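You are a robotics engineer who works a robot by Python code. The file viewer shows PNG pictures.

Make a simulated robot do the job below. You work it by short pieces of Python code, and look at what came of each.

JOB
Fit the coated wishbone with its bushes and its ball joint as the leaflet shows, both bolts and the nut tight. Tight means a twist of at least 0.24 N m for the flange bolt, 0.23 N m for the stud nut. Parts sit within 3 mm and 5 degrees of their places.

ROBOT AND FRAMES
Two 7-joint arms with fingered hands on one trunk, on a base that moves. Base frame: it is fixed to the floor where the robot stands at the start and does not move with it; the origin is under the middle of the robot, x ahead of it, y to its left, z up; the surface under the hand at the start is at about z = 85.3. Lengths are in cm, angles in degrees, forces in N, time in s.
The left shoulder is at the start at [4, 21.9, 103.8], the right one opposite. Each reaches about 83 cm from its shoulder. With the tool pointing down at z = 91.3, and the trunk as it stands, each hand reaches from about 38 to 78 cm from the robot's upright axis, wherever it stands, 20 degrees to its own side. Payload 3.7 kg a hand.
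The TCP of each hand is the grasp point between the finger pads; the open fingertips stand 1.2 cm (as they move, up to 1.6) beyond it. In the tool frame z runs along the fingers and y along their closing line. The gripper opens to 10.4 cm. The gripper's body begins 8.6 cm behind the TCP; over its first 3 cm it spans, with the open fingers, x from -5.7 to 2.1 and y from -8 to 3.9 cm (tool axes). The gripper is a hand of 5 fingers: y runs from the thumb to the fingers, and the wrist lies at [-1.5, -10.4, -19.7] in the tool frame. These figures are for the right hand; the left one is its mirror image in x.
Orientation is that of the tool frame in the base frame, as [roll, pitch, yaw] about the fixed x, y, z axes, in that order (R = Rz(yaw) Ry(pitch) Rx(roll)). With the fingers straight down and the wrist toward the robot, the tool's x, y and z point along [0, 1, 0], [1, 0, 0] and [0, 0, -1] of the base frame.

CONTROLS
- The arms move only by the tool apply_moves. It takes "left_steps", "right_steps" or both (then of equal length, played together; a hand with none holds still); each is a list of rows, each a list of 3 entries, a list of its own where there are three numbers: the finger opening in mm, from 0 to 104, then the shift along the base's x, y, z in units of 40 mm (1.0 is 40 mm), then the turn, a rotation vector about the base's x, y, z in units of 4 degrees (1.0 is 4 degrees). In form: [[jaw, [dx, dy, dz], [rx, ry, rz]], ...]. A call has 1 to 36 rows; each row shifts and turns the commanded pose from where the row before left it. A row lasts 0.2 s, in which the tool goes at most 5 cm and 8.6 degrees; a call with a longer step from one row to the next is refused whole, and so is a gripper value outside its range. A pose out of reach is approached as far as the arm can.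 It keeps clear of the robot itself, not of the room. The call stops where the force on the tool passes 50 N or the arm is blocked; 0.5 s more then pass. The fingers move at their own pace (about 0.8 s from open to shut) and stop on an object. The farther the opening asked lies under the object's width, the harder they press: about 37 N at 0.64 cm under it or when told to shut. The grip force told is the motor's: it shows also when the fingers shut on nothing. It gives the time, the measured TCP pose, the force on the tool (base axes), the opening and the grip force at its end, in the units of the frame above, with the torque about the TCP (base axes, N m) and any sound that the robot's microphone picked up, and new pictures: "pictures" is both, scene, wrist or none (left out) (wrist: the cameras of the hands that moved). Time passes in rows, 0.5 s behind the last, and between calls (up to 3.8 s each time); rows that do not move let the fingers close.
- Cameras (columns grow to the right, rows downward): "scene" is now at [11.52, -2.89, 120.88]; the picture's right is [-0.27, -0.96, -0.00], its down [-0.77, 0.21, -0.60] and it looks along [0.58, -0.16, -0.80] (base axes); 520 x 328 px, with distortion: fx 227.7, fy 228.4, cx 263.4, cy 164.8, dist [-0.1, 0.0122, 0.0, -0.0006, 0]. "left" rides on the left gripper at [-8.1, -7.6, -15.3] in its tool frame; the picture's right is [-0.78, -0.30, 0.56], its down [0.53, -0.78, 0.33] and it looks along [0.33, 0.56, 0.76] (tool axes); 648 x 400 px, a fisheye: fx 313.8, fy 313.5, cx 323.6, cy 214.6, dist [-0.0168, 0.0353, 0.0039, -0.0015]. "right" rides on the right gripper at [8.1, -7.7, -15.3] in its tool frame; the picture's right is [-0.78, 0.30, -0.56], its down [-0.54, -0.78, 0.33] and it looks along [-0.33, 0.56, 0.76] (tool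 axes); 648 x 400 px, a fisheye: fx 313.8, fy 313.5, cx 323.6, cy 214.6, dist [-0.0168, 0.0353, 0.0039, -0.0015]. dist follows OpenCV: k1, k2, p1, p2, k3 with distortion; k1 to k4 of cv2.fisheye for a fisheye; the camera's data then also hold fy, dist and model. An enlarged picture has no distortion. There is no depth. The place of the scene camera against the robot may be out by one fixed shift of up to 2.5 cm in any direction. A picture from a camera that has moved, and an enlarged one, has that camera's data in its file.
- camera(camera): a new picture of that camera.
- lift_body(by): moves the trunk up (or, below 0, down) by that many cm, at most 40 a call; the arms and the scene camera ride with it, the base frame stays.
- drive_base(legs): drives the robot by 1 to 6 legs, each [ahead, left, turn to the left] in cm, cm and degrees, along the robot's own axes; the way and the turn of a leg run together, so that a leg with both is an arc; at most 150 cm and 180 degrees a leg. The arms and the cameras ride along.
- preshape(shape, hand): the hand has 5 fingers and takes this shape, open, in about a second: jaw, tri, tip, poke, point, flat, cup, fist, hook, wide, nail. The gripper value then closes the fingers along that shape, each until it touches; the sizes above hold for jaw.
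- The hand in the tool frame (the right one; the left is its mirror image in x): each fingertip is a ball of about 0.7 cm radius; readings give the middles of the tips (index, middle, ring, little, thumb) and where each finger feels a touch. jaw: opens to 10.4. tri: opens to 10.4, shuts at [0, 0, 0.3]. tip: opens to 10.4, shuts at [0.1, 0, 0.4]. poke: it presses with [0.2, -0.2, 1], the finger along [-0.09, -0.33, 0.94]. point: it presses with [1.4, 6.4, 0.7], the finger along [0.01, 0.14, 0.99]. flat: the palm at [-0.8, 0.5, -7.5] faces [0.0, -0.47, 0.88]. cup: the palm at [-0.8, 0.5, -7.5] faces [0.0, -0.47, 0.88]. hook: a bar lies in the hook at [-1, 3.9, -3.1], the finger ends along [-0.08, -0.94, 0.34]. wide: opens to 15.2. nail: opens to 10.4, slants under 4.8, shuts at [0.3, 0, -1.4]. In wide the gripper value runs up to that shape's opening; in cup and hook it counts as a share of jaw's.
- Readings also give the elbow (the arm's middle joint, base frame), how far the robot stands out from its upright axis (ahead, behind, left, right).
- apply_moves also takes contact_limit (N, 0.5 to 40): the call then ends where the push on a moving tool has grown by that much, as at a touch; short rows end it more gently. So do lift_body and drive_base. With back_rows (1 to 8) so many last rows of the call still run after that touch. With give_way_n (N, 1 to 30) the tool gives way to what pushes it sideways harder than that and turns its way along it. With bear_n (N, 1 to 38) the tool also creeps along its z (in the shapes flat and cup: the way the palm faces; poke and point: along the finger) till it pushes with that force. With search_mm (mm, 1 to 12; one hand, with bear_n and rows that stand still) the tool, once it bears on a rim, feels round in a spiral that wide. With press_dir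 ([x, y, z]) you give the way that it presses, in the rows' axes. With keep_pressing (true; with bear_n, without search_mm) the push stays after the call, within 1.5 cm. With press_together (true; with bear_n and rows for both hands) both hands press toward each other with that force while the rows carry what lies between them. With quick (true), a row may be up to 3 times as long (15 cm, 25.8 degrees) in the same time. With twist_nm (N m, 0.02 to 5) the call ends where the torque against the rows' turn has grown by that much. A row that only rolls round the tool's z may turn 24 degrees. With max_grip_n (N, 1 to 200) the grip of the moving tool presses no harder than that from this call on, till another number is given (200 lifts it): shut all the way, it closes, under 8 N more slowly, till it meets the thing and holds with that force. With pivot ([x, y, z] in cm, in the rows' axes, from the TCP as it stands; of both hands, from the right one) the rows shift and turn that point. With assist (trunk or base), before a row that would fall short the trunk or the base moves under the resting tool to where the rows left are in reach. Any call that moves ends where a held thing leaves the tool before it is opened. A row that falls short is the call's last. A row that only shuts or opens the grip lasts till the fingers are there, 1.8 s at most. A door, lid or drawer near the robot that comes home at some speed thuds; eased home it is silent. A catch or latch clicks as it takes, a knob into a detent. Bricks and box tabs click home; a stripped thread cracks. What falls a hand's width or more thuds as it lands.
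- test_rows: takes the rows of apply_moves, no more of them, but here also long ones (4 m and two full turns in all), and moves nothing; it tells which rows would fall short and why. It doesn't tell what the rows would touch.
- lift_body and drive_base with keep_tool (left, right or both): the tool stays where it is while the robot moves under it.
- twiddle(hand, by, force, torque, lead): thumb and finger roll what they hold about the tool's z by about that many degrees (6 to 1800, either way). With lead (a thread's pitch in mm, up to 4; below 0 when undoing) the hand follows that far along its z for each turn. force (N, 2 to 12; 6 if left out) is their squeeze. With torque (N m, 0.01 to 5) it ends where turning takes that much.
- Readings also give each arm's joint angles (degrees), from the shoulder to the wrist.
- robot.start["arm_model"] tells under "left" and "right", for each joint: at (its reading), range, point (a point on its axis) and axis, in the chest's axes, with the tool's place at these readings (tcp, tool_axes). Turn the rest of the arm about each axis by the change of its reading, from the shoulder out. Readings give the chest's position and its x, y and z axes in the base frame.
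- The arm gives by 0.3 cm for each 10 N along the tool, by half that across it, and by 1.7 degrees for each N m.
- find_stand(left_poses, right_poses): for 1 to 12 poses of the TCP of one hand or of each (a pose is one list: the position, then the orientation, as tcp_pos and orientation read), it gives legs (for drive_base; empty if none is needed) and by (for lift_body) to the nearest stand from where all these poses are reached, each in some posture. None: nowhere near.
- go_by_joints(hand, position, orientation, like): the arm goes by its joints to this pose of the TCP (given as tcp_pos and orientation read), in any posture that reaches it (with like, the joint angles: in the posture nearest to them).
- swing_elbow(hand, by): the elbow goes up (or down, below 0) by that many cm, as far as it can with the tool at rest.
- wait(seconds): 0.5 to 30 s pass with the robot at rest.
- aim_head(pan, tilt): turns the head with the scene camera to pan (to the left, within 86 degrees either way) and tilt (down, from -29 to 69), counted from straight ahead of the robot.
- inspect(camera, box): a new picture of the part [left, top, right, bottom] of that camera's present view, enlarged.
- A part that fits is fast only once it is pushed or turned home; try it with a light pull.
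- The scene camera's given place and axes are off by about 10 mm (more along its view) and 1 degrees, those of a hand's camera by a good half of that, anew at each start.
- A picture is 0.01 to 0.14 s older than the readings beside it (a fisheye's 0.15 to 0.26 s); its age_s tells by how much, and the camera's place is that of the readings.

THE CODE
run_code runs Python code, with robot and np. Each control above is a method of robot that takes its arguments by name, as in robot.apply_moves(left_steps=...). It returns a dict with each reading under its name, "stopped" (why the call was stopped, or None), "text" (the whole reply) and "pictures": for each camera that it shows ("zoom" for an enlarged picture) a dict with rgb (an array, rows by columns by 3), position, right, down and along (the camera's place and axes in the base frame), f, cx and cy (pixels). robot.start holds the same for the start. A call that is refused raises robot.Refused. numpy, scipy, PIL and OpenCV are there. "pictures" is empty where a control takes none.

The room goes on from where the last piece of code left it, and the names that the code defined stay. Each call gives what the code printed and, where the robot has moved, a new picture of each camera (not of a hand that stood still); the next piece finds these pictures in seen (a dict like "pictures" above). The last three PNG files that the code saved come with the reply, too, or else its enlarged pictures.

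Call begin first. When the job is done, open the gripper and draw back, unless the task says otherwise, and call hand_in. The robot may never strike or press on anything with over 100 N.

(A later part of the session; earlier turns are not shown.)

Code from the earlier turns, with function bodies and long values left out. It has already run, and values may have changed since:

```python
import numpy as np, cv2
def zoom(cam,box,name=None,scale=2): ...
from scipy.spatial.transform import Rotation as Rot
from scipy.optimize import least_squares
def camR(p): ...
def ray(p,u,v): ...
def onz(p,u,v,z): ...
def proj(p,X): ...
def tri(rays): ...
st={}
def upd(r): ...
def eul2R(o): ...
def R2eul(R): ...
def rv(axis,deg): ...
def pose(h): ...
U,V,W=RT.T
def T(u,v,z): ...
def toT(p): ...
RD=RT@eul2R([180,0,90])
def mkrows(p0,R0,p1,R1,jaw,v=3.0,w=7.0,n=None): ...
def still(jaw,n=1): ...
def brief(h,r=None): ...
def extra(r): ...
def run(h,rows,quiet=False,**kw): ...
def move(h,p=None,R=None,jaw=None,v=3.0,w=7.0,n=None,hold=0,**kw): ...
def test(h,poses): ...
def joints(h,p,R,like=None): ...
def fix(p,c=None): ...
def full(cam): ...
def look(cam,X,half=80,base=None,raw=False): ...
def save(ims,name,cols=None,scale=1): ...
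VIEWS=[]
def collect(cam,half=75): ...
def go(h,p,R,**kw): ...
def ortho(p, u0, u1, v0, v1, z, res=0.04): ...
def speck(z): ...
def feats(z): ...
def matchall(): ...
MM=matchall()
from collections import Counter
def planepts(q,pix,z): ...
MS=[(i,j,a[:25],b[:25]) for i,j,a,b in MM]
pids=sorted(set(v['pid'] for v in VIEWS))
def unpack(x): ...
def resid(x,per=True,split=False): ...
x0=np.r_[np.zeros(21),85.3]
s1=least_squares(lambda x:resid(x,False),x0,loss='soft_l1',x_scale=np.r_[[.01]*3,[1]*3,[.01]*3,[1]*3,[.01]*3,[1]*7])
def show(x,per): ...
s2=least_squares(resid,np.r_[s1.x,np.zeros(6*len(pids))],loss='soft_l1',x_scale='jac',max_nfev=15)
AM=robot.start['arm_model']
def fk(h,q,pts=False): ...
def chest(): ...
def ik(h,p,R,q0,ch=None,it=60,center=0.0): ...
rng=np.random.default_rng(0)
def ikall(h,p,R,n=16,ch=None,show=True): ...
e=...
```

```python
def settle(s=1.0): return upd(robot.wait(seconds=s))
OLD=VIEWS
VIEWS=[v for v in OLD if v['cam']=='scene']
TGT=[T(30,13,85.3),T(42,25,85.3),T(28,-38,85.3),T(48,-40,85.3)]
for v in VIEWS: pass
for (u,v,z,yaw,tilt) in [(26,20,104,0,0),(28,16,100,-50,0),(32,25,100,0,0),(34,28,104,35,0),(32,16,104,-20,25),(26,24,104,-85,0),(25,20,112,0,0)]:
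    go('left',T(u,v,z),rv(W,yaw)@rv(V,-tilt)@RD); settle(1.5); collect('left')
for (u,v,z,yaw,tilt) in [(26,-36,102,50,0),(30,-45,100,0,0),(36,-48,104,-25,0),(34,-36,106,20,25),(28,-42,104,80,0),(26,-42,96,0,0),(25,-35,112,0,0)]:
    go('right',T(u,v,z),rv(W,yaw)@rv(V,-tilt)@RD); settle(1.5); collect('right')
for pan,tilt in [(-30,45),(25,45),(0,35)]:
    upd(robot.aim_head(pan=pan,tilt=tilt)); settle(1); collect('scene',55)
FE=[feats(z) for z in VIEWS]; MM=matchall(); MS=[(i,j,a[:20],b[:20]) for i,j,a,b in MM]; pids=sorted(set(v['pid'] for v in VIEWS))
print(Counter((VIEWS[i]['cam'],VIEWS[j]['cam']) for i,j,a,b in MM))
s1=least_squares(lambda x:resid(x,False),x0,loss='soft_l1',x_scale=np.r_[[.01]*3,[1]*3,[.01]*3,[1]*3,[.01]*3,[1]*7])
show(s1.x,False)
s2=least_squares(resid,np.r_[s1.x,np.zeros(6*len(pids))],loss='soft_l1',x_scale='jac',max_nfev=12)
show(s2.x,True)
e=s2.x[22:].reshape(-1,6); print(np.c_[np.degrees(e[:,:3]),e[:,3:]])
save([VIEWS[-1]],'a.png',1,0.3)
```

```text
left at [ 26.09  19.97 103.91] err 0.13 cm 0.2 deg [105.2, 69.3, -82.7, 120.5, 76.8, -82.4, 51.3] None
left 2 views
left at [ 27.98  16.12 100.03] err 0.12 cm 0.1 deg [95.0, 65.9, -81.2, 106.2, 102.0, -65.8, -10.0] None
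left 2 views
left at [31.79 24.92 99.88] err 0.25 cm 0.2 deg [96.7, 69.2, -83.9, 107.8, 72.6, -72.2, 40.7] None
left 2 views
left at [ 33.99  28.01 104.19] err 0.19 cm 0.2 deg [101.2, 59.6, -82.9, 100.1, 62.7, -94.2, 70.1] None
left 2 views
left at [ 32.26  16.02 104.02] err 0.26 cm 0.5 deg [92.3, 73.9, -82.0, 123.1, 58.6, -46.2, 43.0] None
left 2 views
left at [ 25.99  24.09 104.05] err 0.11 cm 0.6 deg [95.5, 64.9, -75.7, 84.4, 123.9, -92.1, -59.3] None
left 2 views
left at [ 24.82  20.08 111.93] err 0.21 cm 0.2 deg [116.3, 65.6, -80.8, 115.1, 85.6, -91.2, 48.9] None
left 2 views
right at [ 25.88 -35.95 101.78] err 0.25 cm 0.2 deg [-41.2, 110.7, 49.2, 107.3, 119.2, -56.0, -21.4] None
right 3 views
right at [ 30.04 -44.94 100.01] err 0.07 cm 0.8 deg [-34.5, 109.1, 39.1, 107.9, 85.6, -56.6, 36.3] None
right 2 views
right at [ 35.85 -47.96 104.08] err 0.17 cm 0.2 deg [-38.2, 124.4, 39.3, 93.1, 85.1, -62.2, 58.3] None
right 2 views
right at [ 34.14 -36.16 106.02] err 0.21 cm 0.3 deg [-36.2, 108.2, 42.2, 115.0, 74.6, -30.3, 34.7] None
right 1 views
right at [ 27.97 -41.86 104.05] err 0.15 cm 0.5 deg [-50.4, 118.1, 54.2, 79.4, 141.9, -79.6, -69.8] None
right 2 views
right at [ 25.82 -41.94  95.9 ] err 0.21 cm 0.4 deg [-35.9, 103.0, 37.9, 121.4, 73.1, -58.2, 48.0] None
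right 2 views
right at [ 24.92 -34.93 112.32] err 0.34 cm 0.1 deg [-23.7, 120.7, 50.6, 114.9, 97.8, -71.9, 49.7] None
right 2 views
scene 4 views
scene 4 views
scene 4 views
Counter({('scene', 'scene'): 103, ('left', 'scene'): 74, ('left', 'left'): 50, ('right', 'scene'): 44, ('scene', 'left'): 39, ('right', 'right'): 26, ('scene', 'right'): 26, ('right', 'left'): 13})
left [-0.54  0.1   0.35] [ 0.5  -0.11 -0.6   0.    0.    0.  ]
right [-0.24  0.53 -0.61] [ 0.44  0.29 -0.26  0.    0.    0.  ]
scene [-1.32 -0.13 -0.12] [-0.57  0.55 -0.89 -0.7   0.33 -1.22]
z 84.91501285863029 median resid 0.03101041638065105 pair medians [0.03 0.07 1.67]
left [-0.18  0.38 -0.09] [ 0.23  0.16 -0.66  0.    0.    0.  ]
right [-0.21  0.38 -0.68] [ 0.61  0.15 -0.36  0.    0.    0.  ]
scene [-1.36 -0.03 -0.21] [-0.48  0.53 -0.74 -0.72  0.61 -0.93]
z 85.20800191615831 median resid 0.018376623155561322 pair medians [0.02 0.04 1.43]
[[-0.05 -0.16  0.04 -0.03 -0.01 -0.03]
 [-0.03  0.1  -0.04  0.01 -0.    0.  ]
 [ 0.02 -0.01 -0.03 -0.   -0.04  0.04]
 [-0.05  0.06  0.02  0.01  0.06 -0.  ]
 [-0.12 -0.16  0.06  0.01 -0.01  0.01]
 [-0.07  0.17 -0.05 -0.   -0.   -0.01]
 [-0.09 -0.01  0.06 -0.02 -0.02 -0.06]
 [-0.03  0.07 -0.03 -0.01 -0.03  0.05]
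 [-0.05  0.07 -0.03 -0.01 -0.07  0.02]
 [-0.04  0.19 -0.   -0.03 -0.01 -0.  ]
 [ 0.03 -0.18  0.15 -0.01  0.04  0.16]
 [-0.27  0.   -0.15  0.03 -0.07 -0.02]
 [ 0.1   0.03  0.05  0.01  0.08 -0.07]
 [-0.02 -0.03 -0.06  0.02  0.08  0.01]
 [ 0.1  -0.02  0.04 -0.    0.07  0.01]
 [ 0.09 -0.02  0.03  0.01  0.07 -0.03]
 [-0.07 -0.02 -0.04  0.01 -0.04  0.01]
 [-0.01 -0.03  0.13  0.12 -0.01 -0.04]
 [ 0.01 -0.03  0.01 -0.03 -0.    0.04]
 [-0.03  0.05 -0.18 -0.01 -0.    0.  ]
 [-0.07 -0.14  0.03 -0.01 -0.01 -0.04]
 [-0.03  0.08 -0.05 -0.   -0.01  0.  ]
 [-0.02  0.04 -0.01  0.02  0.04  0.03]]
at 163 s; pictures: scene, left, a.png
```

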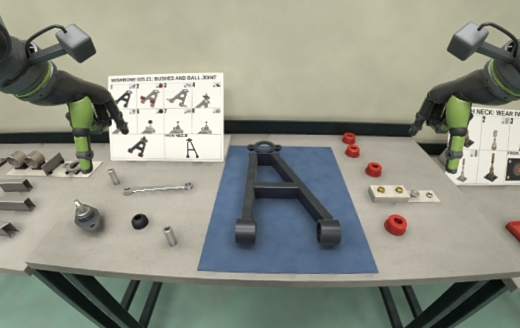

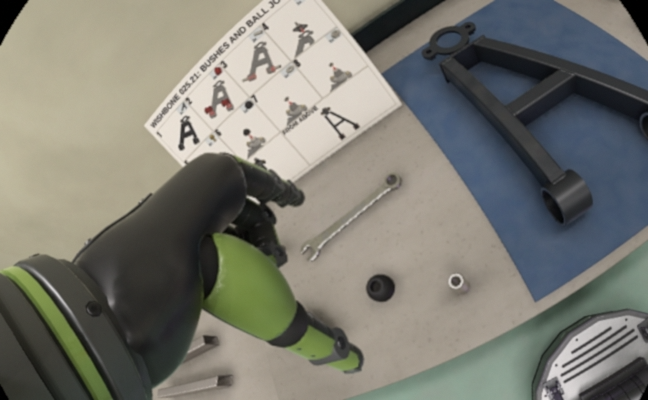

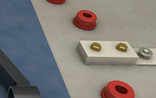

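```python
o=resid(s2.x,True,True); MS=[m for m,k in zip(MS,o) if np.median(np.abs(k))<0.08]
s2=least_squares(resid,s2.x,loss='soft_l1',x_scale='jac',max_nfev=8); show(s2.x,True)
CAL,ZT=unpack(s2.x); CAL={k:np.array(v) for k,v in CAL.items()}
upd(robot.aim_head(pan=-8,tilt=40)); settle(1)
A={}
b=full('scene')
A['tubeL']=look('scene',T(27,-2,87.4),30,b); A['tubeR']=look('scene',T(26.3,-20.8,87.4),30,b); A['b1']=look('scene',T(30,-36,86.3),30,b)
b=full('right')
A['r_b1']=look('right',T(30,-36,86.3),40,b); A['r_tubeR']=look('right',T(26.3,-20.8,87.4),45,b); A['r_tubeL']=look('right',T(27,-2,87.4),45,b)
b=full('left')
A['l_tubeL']=look('left',T(27,-2,87.4),45,b); A['l_sl']=look('left',T(27,13,87.4),40,b)
save([A['tubeL'],A['tubeR'],A['b1']],'a.png',2)
save([A['r_b1'],A['r_tubeR']],'b.png',2)
save([A['l_tubeL'],A['l_sl']],'c.png',2)
```

```text
left [-0.29  0.35  0.02] [ 0.24  0.07 -0.67  0.    0.    0.  ]
right [-0.21  0.43 -0.65] [ 0.55  0.25 -0.31  0.    0.    0.  ]
scene [-1.34 -0.1  -0.14] [-0.52  0.5  -0.86 -0.74  0.45 -1.07]
z 85.07543252883369 median resid 0.01629301536433303 pair medians [0.02 0.03 0.08]
at 165 s; pictures: scene, a.png, b.png, c.png
```

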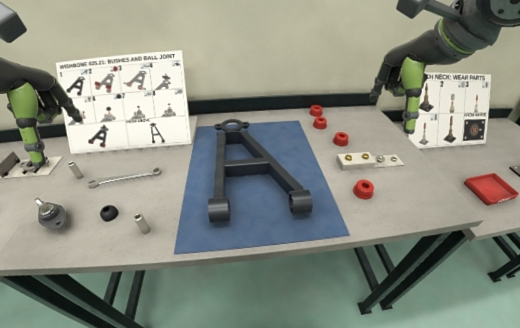

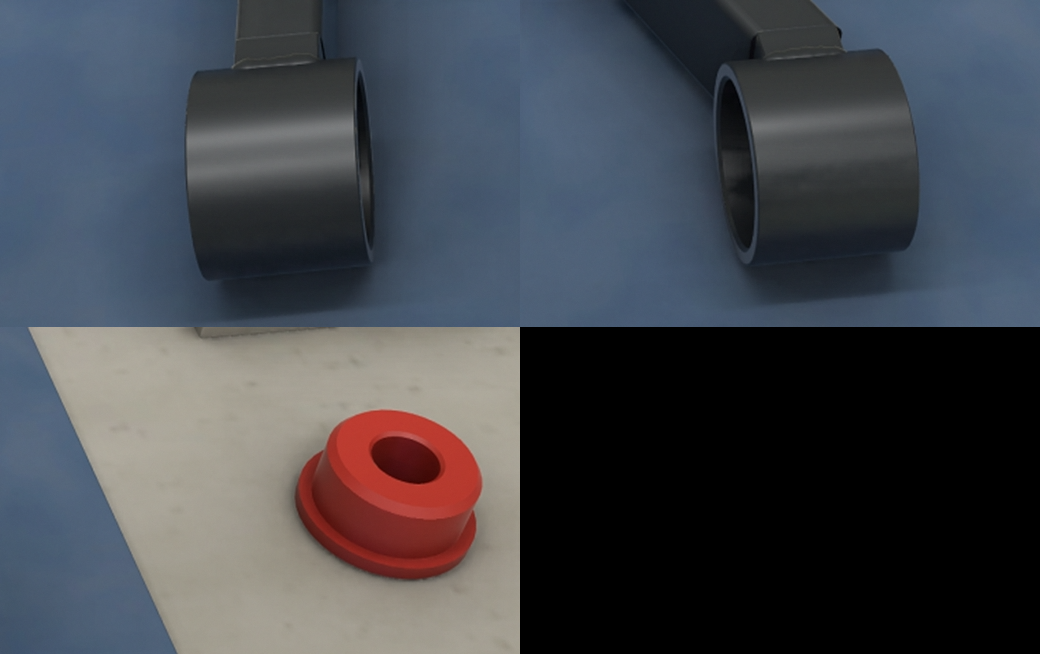

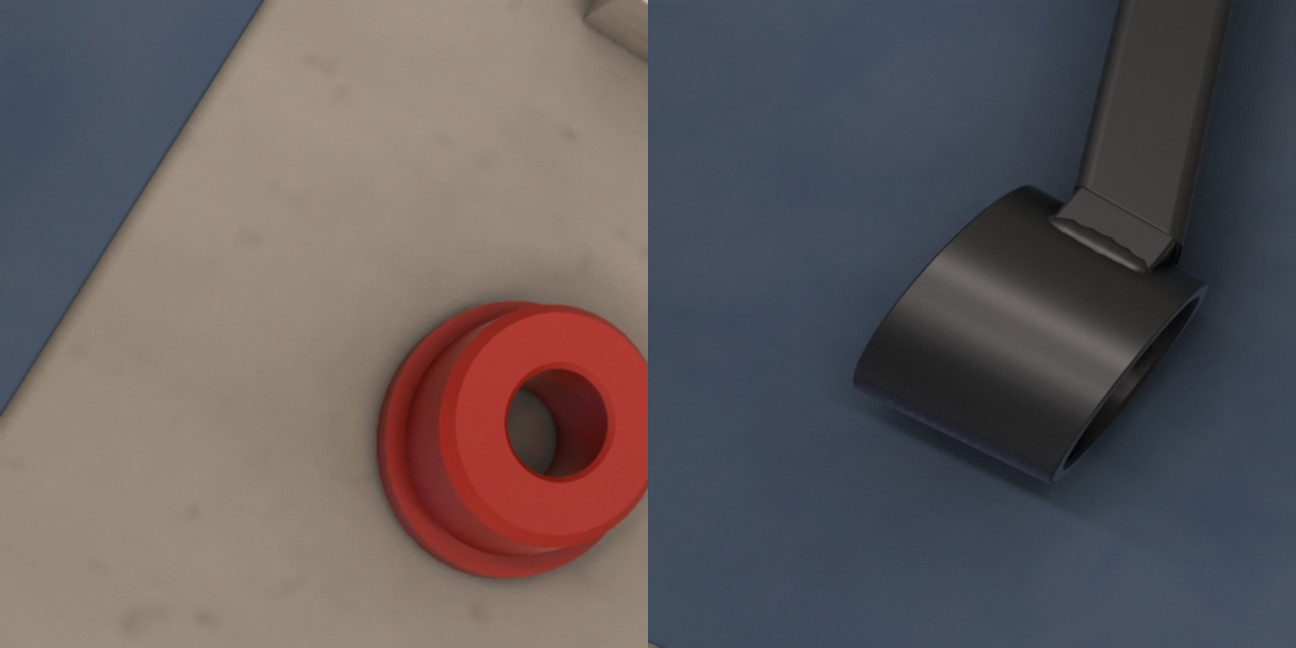

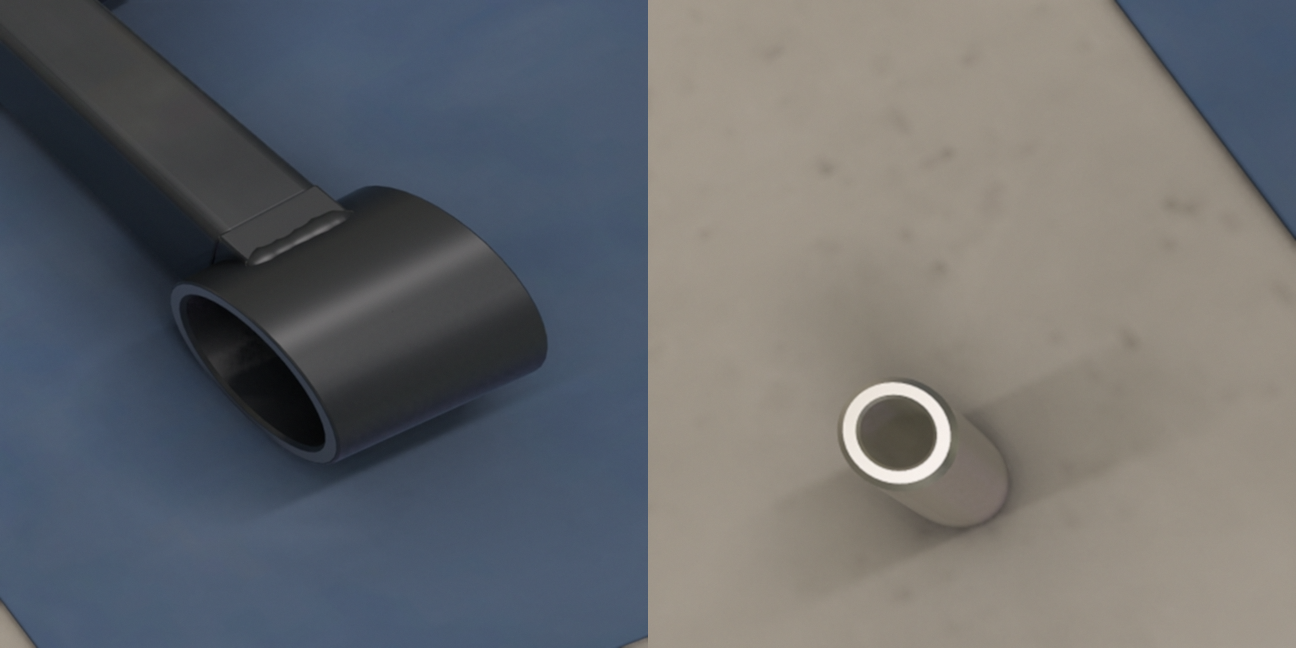

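```python
from scipy.ndimage import map_coordinates
def basis(a):
    a=a/np.linalg.norm(a); t=np.array([1.,0,0]) if abs(a[0])<0.9 else np.array([0,1.,0])
    e1=np.cross(a,t); e1/=np.linalg.norm(e1); return e1,np.cross(a,e1),a
def inside(poly,r,h):
    ins=np.zeros(r.shape,bool); n=len(poly)
    for i in range(n):
        (r1,h1),(r2,h2)=poly[i],poly[(i+1)%n]
        if h1==h2: continue
        ins^=((h1>h)!=(h2>h))&(r<(r2-r1)*(h-h1)/(h2-h1)+r1)
    return ins
def samples(c,a,prof,o,skip=(),n=60):
    # returns list of (i,t,phi,kind) visible
    e1,e2,a=basis(a); S=[]
    for i,(r,h) in enumerate(prof):
        if r>1e-6 and i not in skip: S+=[(i,0,ph,0) for ph in np.linspace(0,2*np.pi,n,endpoint=False)]
        r2,h2=prof[(i+1)%len(prof)]
        if abs(h2-h)>0.5 and r>1e-6 and ('s%d'%i) not in skip:
            d=o-c; dx,dy,dz=d@e1,d@e2,d@a; k=(r2-r)/(h2-h); q=(r+k*(dz-h))/np.hypot(dx,dy)
            if abs(q)<1:
                for sg in(-1,1): S+=[(i,t,np.arctan2(dy,dx)+sg*np.arccos(q),1) for t in np.linspace(.08,.92,int(4+abs(h2-h)*6))]
    S=np.array(S); X=spts(c,a,prof,S)[0]
    d=o-X; d/=np.linalg.norm(d,axis=1)[:,None]
    P=X[:,None]+d[:,None]*np.r_[np.arange(0.06,1,0.04),np.arange(1,8,0.08)][None,:,None]-c
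    hh=P@a; rr=np.sqrt(np.maximum((P**2).sum(2)-hh**2,0))
    return S[~inside(prof,rr,hh).any(1)]
def spts(c,a,prof,S):
    e1,e2,a=basis(a); pr=np.array(prof,float); i=S[:,0].astype(int); t=S[:,1:2]; ph=S[:,2:3]
    rh=pr[i]*(1-t)+pr[(i+1)%len(pr)]*t; rad=np.cos(ph)*e1+np.sin(ph)*e2
    X=c+rad*rh[:,:1]+a*rh[:,1:]
    dd=pr[(i+1)%len(pr)]-pr[i]
    tan=np.where(S[:,3:4]==0,-np.sin(ph)*e1+np.cos(ph)*e2,rad*dd[:,:1]+a*dd[:,1:])
    return X,tan
def efit(model,x0,ims,ws=(14,9,6,4,3),prior=None,thr=2.0,valid=None,verbose=True):
    # model(x)-> list of (c,a,prof,skip)
    x=np.array(x0,float); xi=x.copy()
    G=[cv2.GaussianBlur(p['rgb'].astype(np.float32),(0,0),1.0) for p in ims]
    for w in ws:
        obs=[]
        for k,p in enumerate(ims):
            for j,(c,a,prof,skip) in enumerate(model(x)):
                S=samples(c,a,prof,p['position'],skip); 
                if len(S)==0: continue
                X,tn=spts(c,a,prof,S)
                u=proj(p,X); t=proj(p,X+0.01*tn)-u; t/=np.linalg.norm(t,axis=1)[:,None]+1e-12; nrm=np.c_[-t[:,1],t[:,0]]
                H,Wd=p['rgb'].shape[:2]; ok=(u[:,0]>w)&(u[:,0]<Wd-w)&(u[:,1]>w)&(u[:,1]<H-w)
                if valid is not None: ok&=valid(k,X,u)
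                if ok.sum()==0: continue
                S,u,nrm=S[ok],u[ok],nrm[ok]
                s=np.arange(-w-1,w+1.01,0.5); P=u[:,None]+nrm[:,None]*s[None,:,None]
                I=np.stack([map_coordinates(G[k][...,ch],[P[...,1],P[...,0]],order=1,mode='nearest') for ch in range(3)],-1)
                g=np.linalg.norm(I[:,2:]-I[:,:-2],axis=2); ss=s[1:-1]
                pk=np.zeros_like(g); pk[:,1:-1]=np.where((g[:,1:-1]>=g[:,2:])&(g[:,1:-1]>=g[:,:-2]),g[:,1:-1],0)
                b=(np.sqrt(pk)*np.exp(-0.5*(ss/w)**2)).argmax(1); good=pk[np.arange(len(b)),b]>thr
                obs.append((k,j,S[good],nrm[good],(u+nrm*ss[b][:,None])[good]))
        def f(y):
            m=model(y); out=[((proj(ims[k],spts(m[j][0],m[j][1],m[j][2],S)[0])-q)*n).sum(1) for k,j,S,n,q in obs if len(S)]
            if prior is not None: out.append((y-xi)/np.array(prior))
            return np.concatenate(out)
        s=least_squares(f,x,loss='soft_l1' if w>5 else 'cauchy',f_scale=1.0,x_scale='jac'); x=s.x
    if verbose: print('fit',np.round(x,3).tolist(),'n',len(s.fun),'med px %.2f'%np.median(np.abs(s.fun)))
    return x
def draw(p,parts,col=(0,255,0)):
    im=p['rgb'].copy()
    for c,a,prof,skip in parts:
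        S=samples(c,a,prof,p['position'],(),n=90)
        if len(S):
            for u in proj(p,spts(c,a,prof,S)[0]):
                if np.abs(u).max()<5000: cv2.circle(im,(int(round(u[0])),int(round(u[1]))),1,col,-1)
    return im
X,e=tri([ray(A['b1'],405,457-327),ray(A['r_b1'],556,423)]); print('b1 top',toT(X),e)
X2,e=tri([ray(A['tubeL'],363,160),ray(A['tubeL'],363,160)][:1]+[ray(A['r_tubeL'],324,324)]); 
def bushprof(rf=2.1,tf=0.3,rb=1.8,H=2.1,ch=0.15,ri=0.8): return [(ri,0),(rf,0),(rf,tf),(rb,tf),(rb,H-ch),(rb-ch,H),(ri,H)]
mb=lambda x:[(T(x[0],x[1],x[2]),W,bushprof(*x[3:9]),(0,))]
xb=np.r_[toT(X)[:2],toT(X)[2]-2.1,2.1,.3,1.8,2.1,.15,.8]
xb=efit(mb,xb,[A['b1'],A['r_b1']])
save([draw(A[k],mb(xb)) for k in('b1','r_b1')],'a.png')
```

```text
b1 top [ 29.42 -40.24  87.83] [0.016145537349730774, 0.01614553734970863]
fit [29.517, -40.325, 85.589, 2.32, -0.015, 2.099, 2.121, -0.007, 1.022] n 544 med px 0.94
at 165 s; pictures: a.png
```

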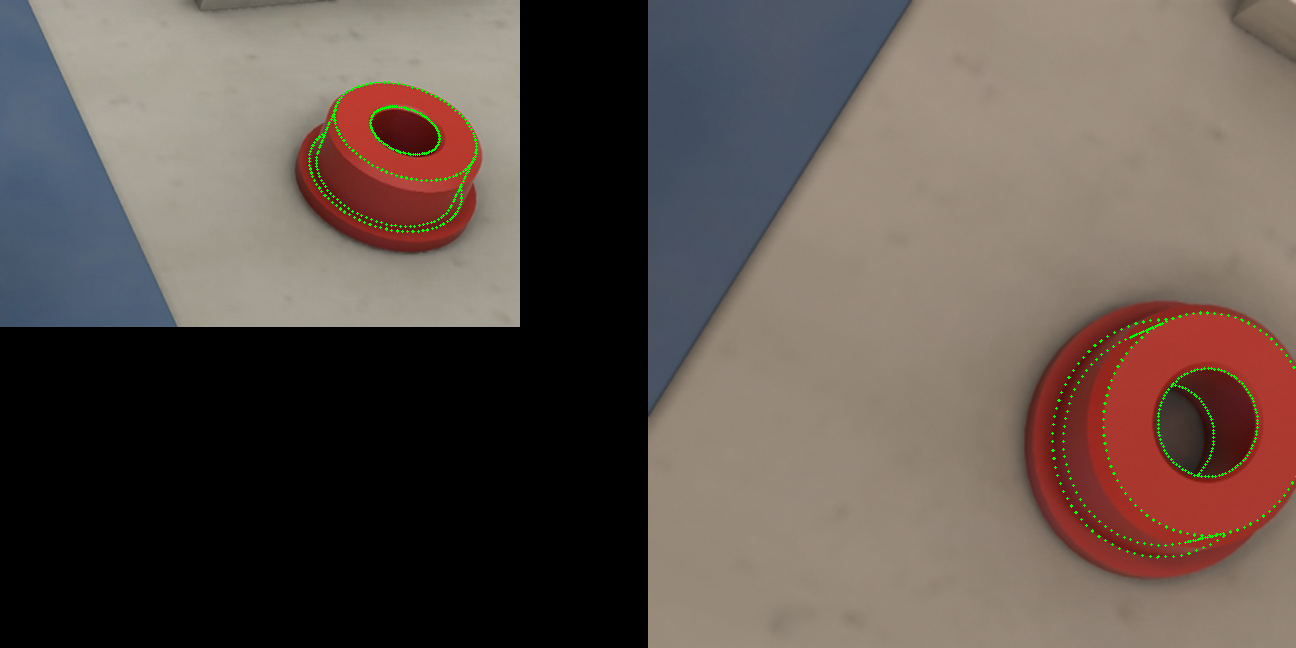

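```python
def bushprof(rf=2.7,tf=0.4,rb=2.3,H=2.6,ch=0.2,ri=1.0): return [(ri,0),(rf,0),(rf,tf),(rb,tf),(rb,H-ch),(rb-ch,H),(ri+0.1,H),(ri,H-0.1)]
xb=efit(mb,[29.5,-40.3,85.15,2.7,.4,2.3,2.65,.2,1.0],[A['b1'],A['r_b1']],ws=(8,5,3,3))
save([draw(A[k],mb(xb)) for k in('b1','r_b1')],'a.png')
# tubes
XL=onz(A['l_tubeL'],253,373,88.0); print(toT(XL)); XR=onz(A['tubeR'],737-520,163,88.0); print(toT(XR))
def tubeprof(ro,ri,L): return [(ri,-L/2),(ro,-L/2),(ro,L/2),(ri,L/2)]
def mt(x):
    a=rv(W,x[3])@V; c=T(x[0],x[1],x[2]); pr=tubeprof(x[5],x[6],x[7])
    return [(c+a*x[4]/2,a,pr,()),(c-a*x[4]/2,a,pr,())]
xt=np.array([26.9,-11.6,88.0,-1.5,19.3,2.7,2.3,4.5])
ks=['tubeL','tubeR','r_tubeR','r_tubeL','l_tubeL']
save([draw(A[k],mt(xt)) for k in ks],'b.png',3,0.7)
```

```text
fit [29.513, -40.327, 85.071, 2.706, 0.518, 2.323, 2.655, 0.227, 1.033] n 711 med px 0.53
[26.34 -0.68 88.  ]
[ 26.18 -19.52  88.  ]
at 165 s; pictures: a.png, b.png
```

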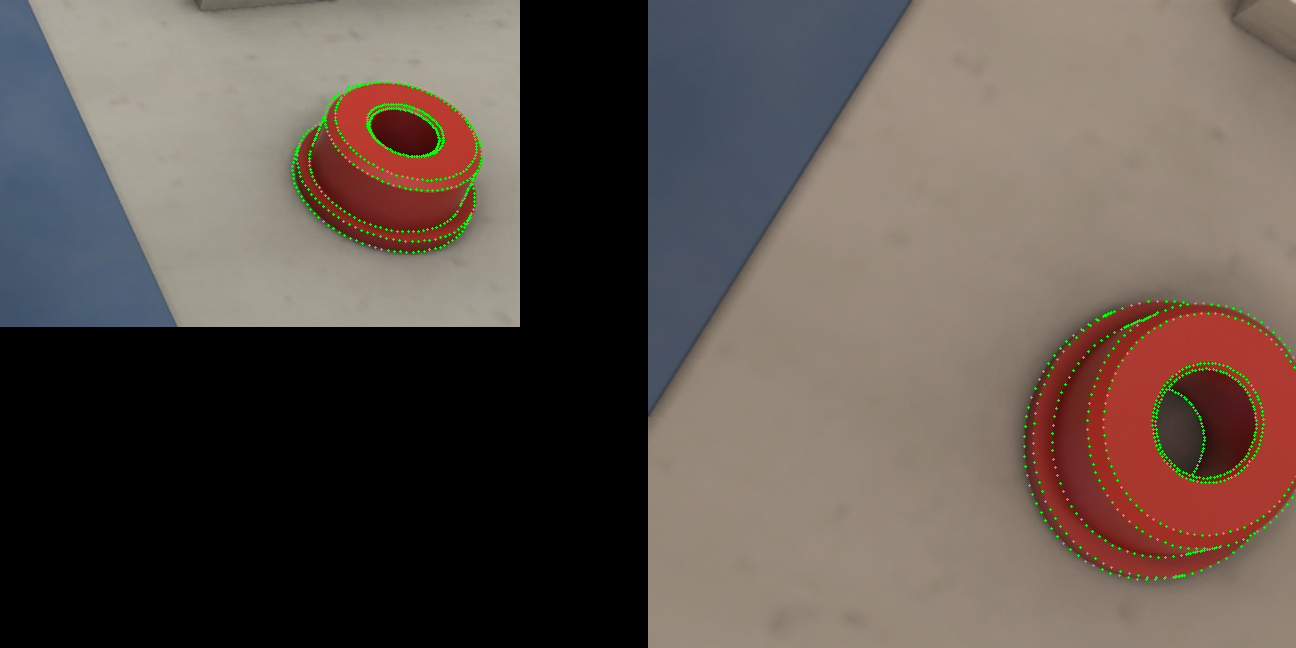

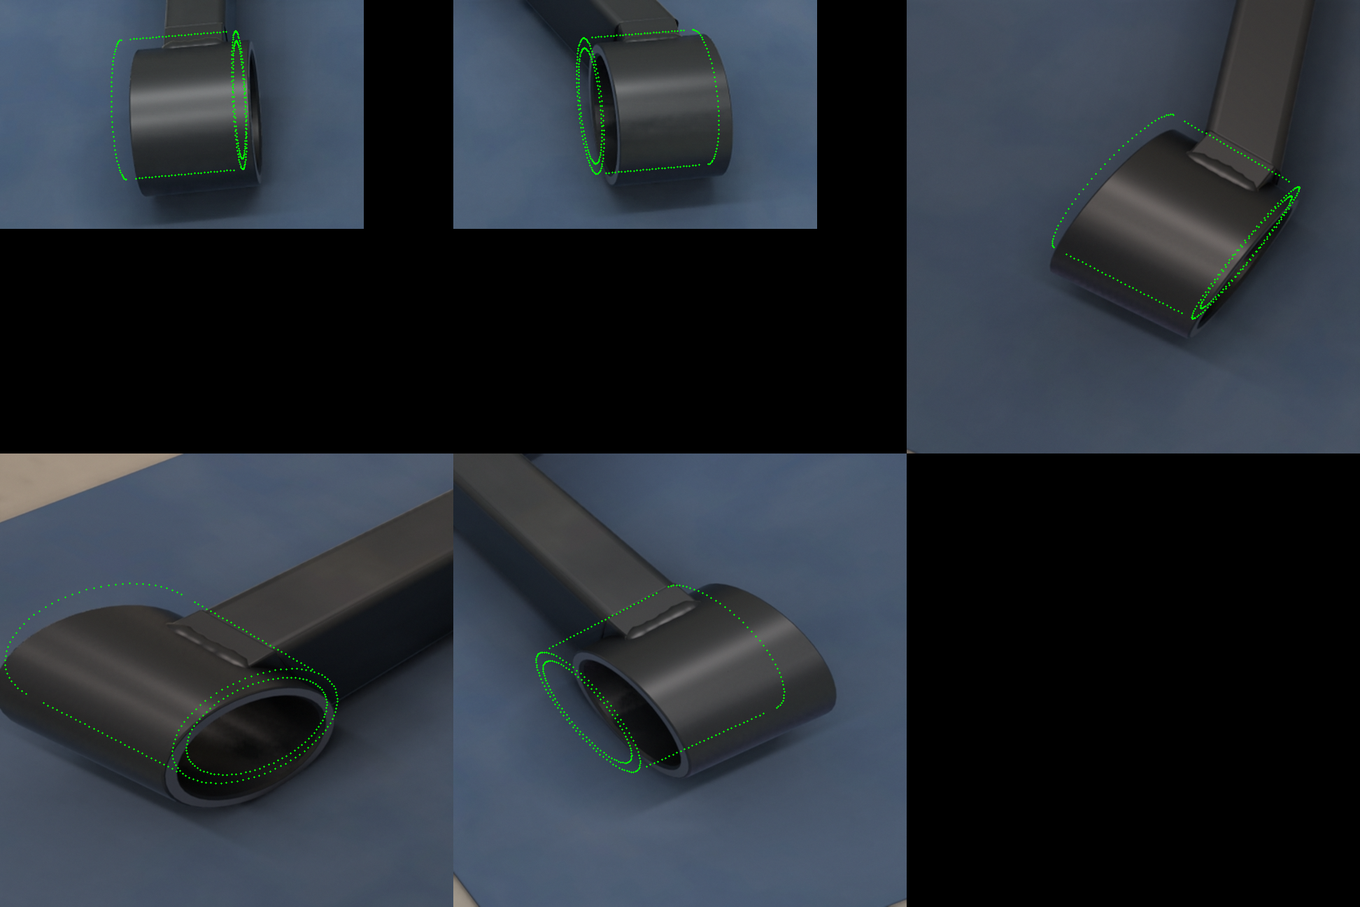

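```python
xt=np.array([26.25,-12.35,88.2,-0.5,18.9,2.7,2.35,4.4])
xt=efit(mt,xt,[A[k] for k in ks],ws=(16,10,6,4,3),thr=1.0)
save([draw(A[k],mt(xt)) for k in ks],'b.png',3,0.7)
b=full('scene'); A['sl']=look('scene',T(27,13,87.4),30,b)
save([A['sl'],look('scene',T(30,36,88.4),30,b),look('scene',T(32,21,86.4),30,b),look('scene',T(47,35,87.4),30,b)],'a.png',2)
```

```text
fit [26.141, -12.119, 88.219, -0.775, 18.942, 2.762, 2.425, 4.396] n 949 med px 0.73
at 165 s; pictures: b.png, a.png
```

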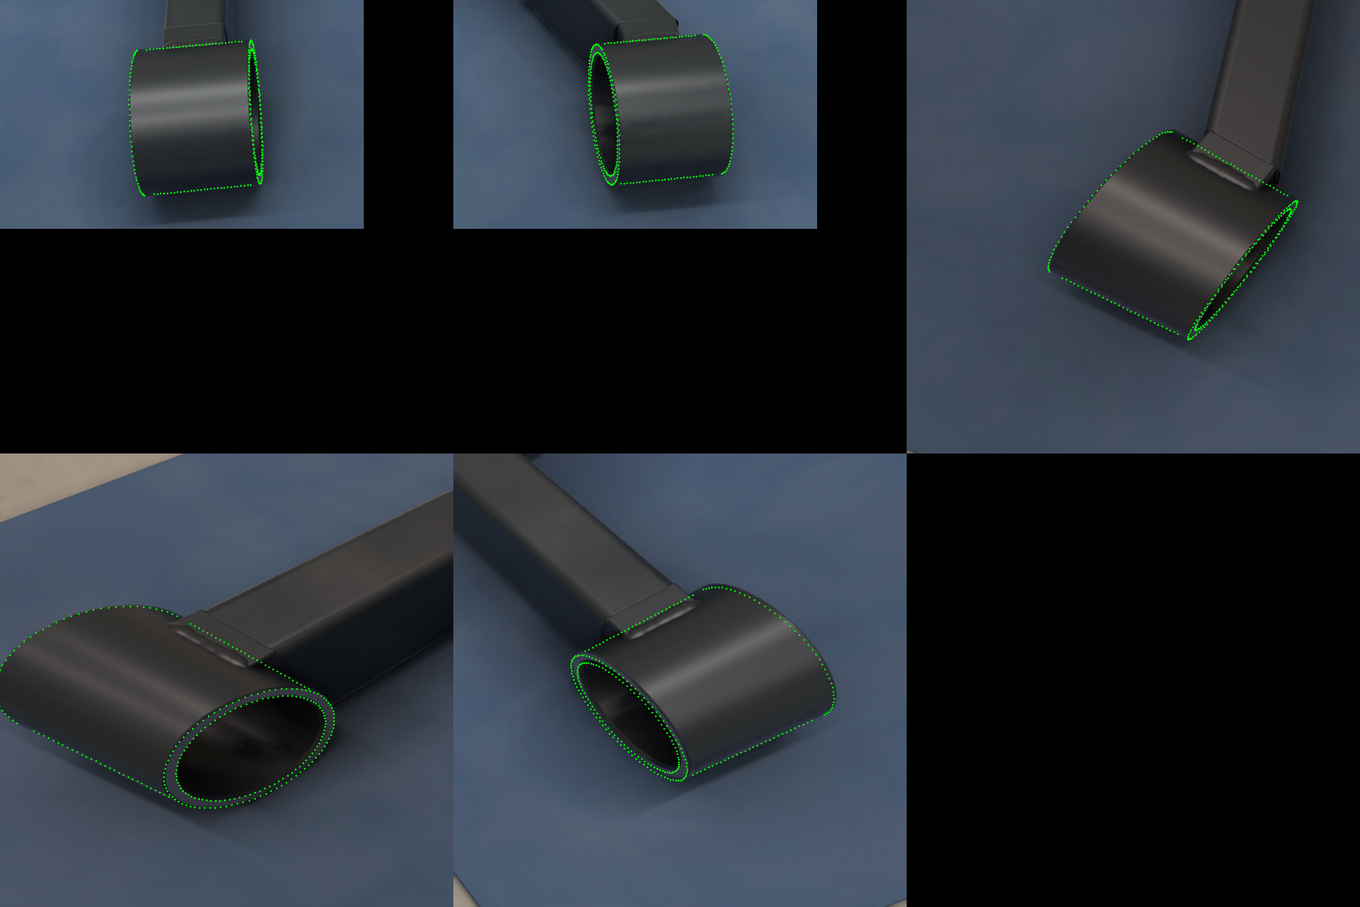

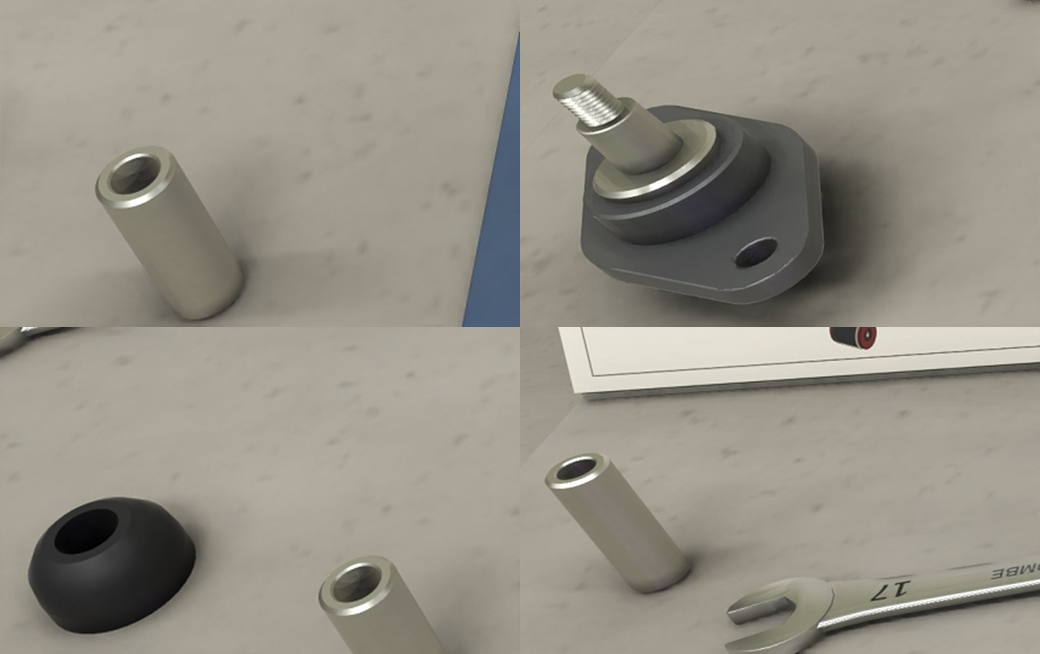

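```python
def planeview(p,o,ex,ey,x0,x1,y0,y1,res=0.03,grid=True):
    xs=np.arange(x0,x1,res); ys=np.arange(y0,y1,res); XX,YY=np.meshgrid(xs,ys)
    X=o+XX.reshape(-1,1)*ex+YY.reshape(-1,1)*ey
    xy=proj(p,X).reshape(XX.shape+(2,)).astype(np.float32)
    im=cv2.remap(p['rgb'],xy[...,0],xy[...,1],cv2.INTER_CUBIC)
    if grid:
        g=im.copy()
        for k in range(int(np.ceil(x0)),int(x1)+1):
            c=int((k-x0)/res); cv2.line(g,(c,0),(c,im.shape[0]),(255,255,0) if k else (255,0,0),1)
        for k in range(int(np.ceil(y0)),int(y1)+1):
            c=int((k-y0)/res); cv2.line(g,(0,c),(im.shape[1],c),(255,255,0) if k else (255,0,0),1)
        im=cv2.addWeighted(im,0.75,g,0.25,0)
        for k in range(int(np.ceil(x0)),int(x1)+1):
            if k%2==0: cv2.putText(im,str(k),(int((k-x0)/res)+2,12),0,0.4,(255,255,255),1)
        for k in range(int(np.ceil(y0)),int(y1)+1):
            if k%2==0: cv2.putText(im,str(k),(2,int((k-y0)/res)-2),0,0.4,(255,255,255),1)
    return im
upd(robot.aim_head(pan=-15,tilt=15))
cpos=full('scene')['position']; print(toT(cpos))
go('right',T(28,-20,120),rv(W,75)@rv(U,0)@RD,jaw=46); settle(1.5)
p,R=pose('right'); H1=look('scene',p-R[:,2]*4,55); print('cam in tool',R.T@(H1['position']-p),st['right_fingertips'])
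i1=planeview(H1,p,-R[:,1],R[:,2],-8,8,-11,3,0.02)
go('right',T(28,-20,120),rv(W,-15)@RD,jaw=46); settle(1.5)
p,R=pose('right'); H2=look('scene',p-R[:,2]*4,55); print('cam in tool',R.T@(H2['position']-p))
i2=planeview(H2,p,-R[:,0],R[:,2],-6,8,-11,3,0.02)
H3=look('scene',p-R[:,2]*13+R[:,0]*3,110)
save([i1,i2],'a.png'); save([planeview(H3,p-R[:,1]*7.7,-R[:,0],R[:,2],-16,10,-28,3,0.04)],'b.png')
```

```text
[ -4.12 -11.3  136.76]
right at [ 28.05 -20.01 119.67] err 0.33 cm 0.4 deg [-48.6, 142.4, 77.3, 78.0, 139.1, -77.8, -31.8] None
cam in tool [ 35.04   1.21 -15.74] [[-0.06, 3.03, 0.38], [-0.8, -0.37, -4.7], [-2.53, -0.69, -5.53], [-3.6, -0.84, -6.16], [0.04, -3.09, 0.35]]
right at [ 27.97 -20.31 120.15] err 0.35 cm 6.6 deg [-47.4, 146.5, 88.0, 96.0, 92.7, -95.2, 69.7] None
cam in tool [  5.34 -34.83 -15.19]
at 176 s; pictures: scene, right, a.png, b.png
```

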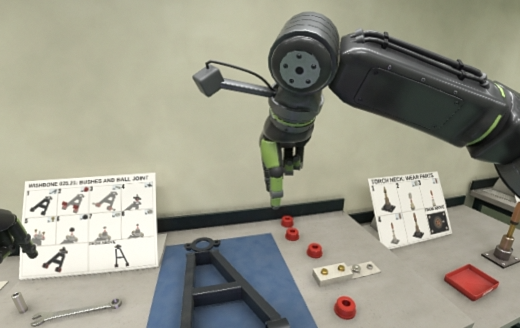

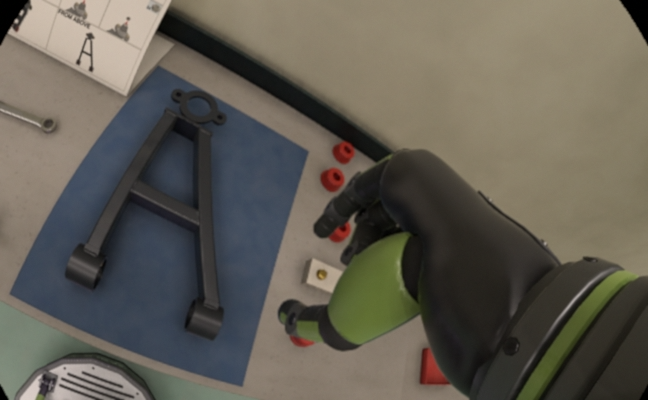

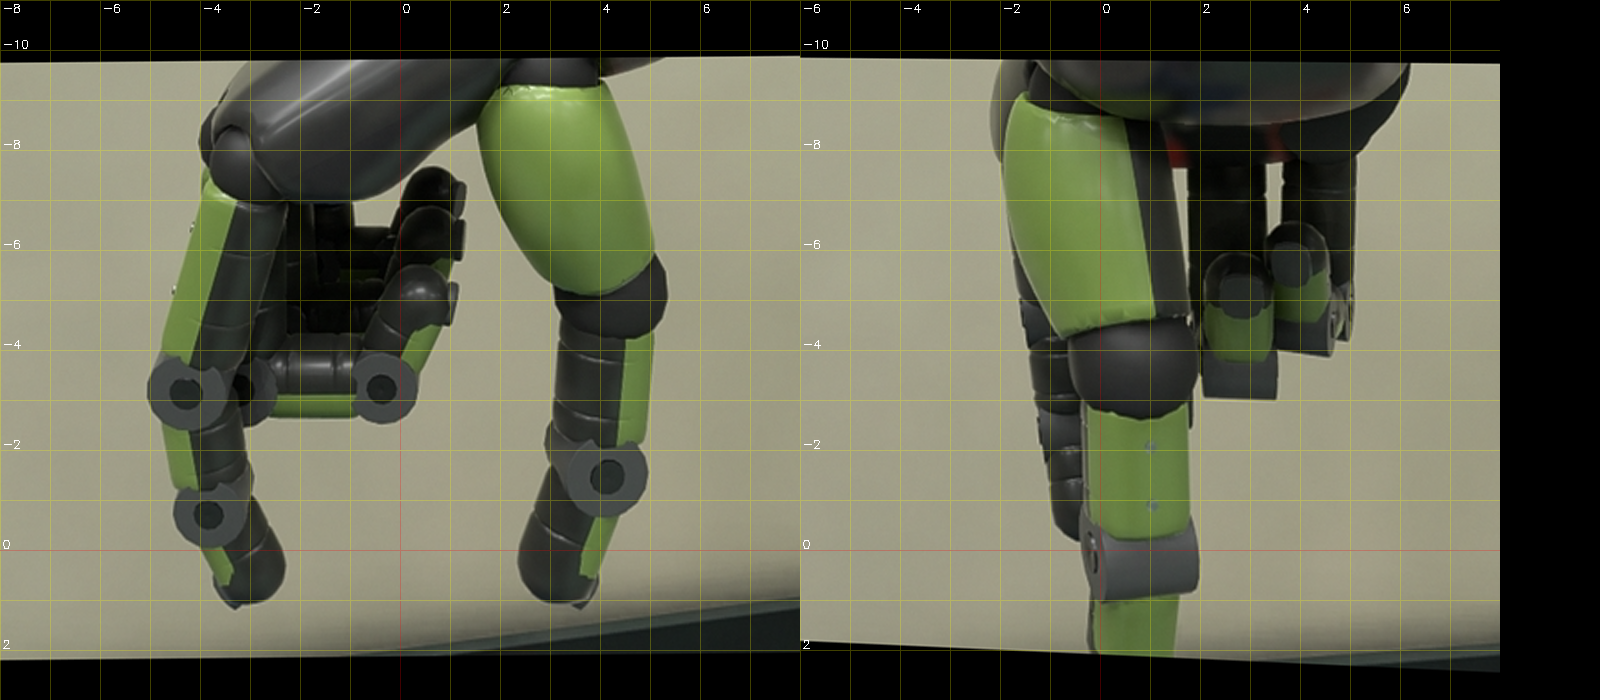

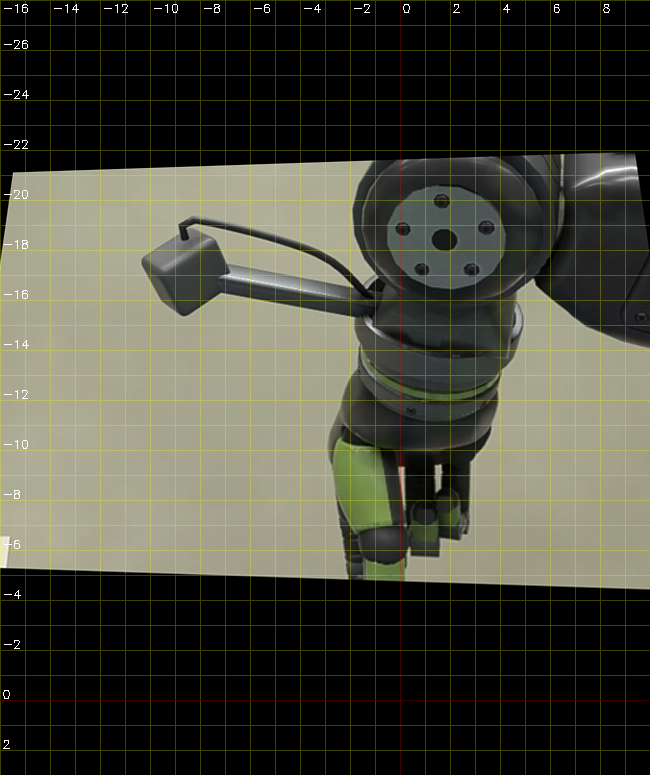

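```python
go('right',T(38,-30,108),RD,jaw=104); settle(1.5)
upd(robot.aim_head(pan=-8,tilt=40)); settle(1)
b=full('scene'); W1=look('scene',T(42,-10,88),75,b)
b=full('right'); W2=look('right',T(40,-12,88),130,b)
def top(p,u0,u1,v0,v1,z,res=0.05): 
    return planeview(p,T(0,0,z),-V,-U,-v1,-v0,-u1,-u0,res)
save([top(W1,20,66,-28,4,90.2),top(W2,20,66,-28,4,90.2)],'a.png')
save([W1,W2],'b.png')
```

```text
right at [ 37.75 -29.91 107.88] err 0.29 cm 0.3 deg [-54.6, 135.2, 68.7, 93.1, 87.1, -67.5, 49.2] None
at 182 s; pictures: scene, right, a.png, b.png
```

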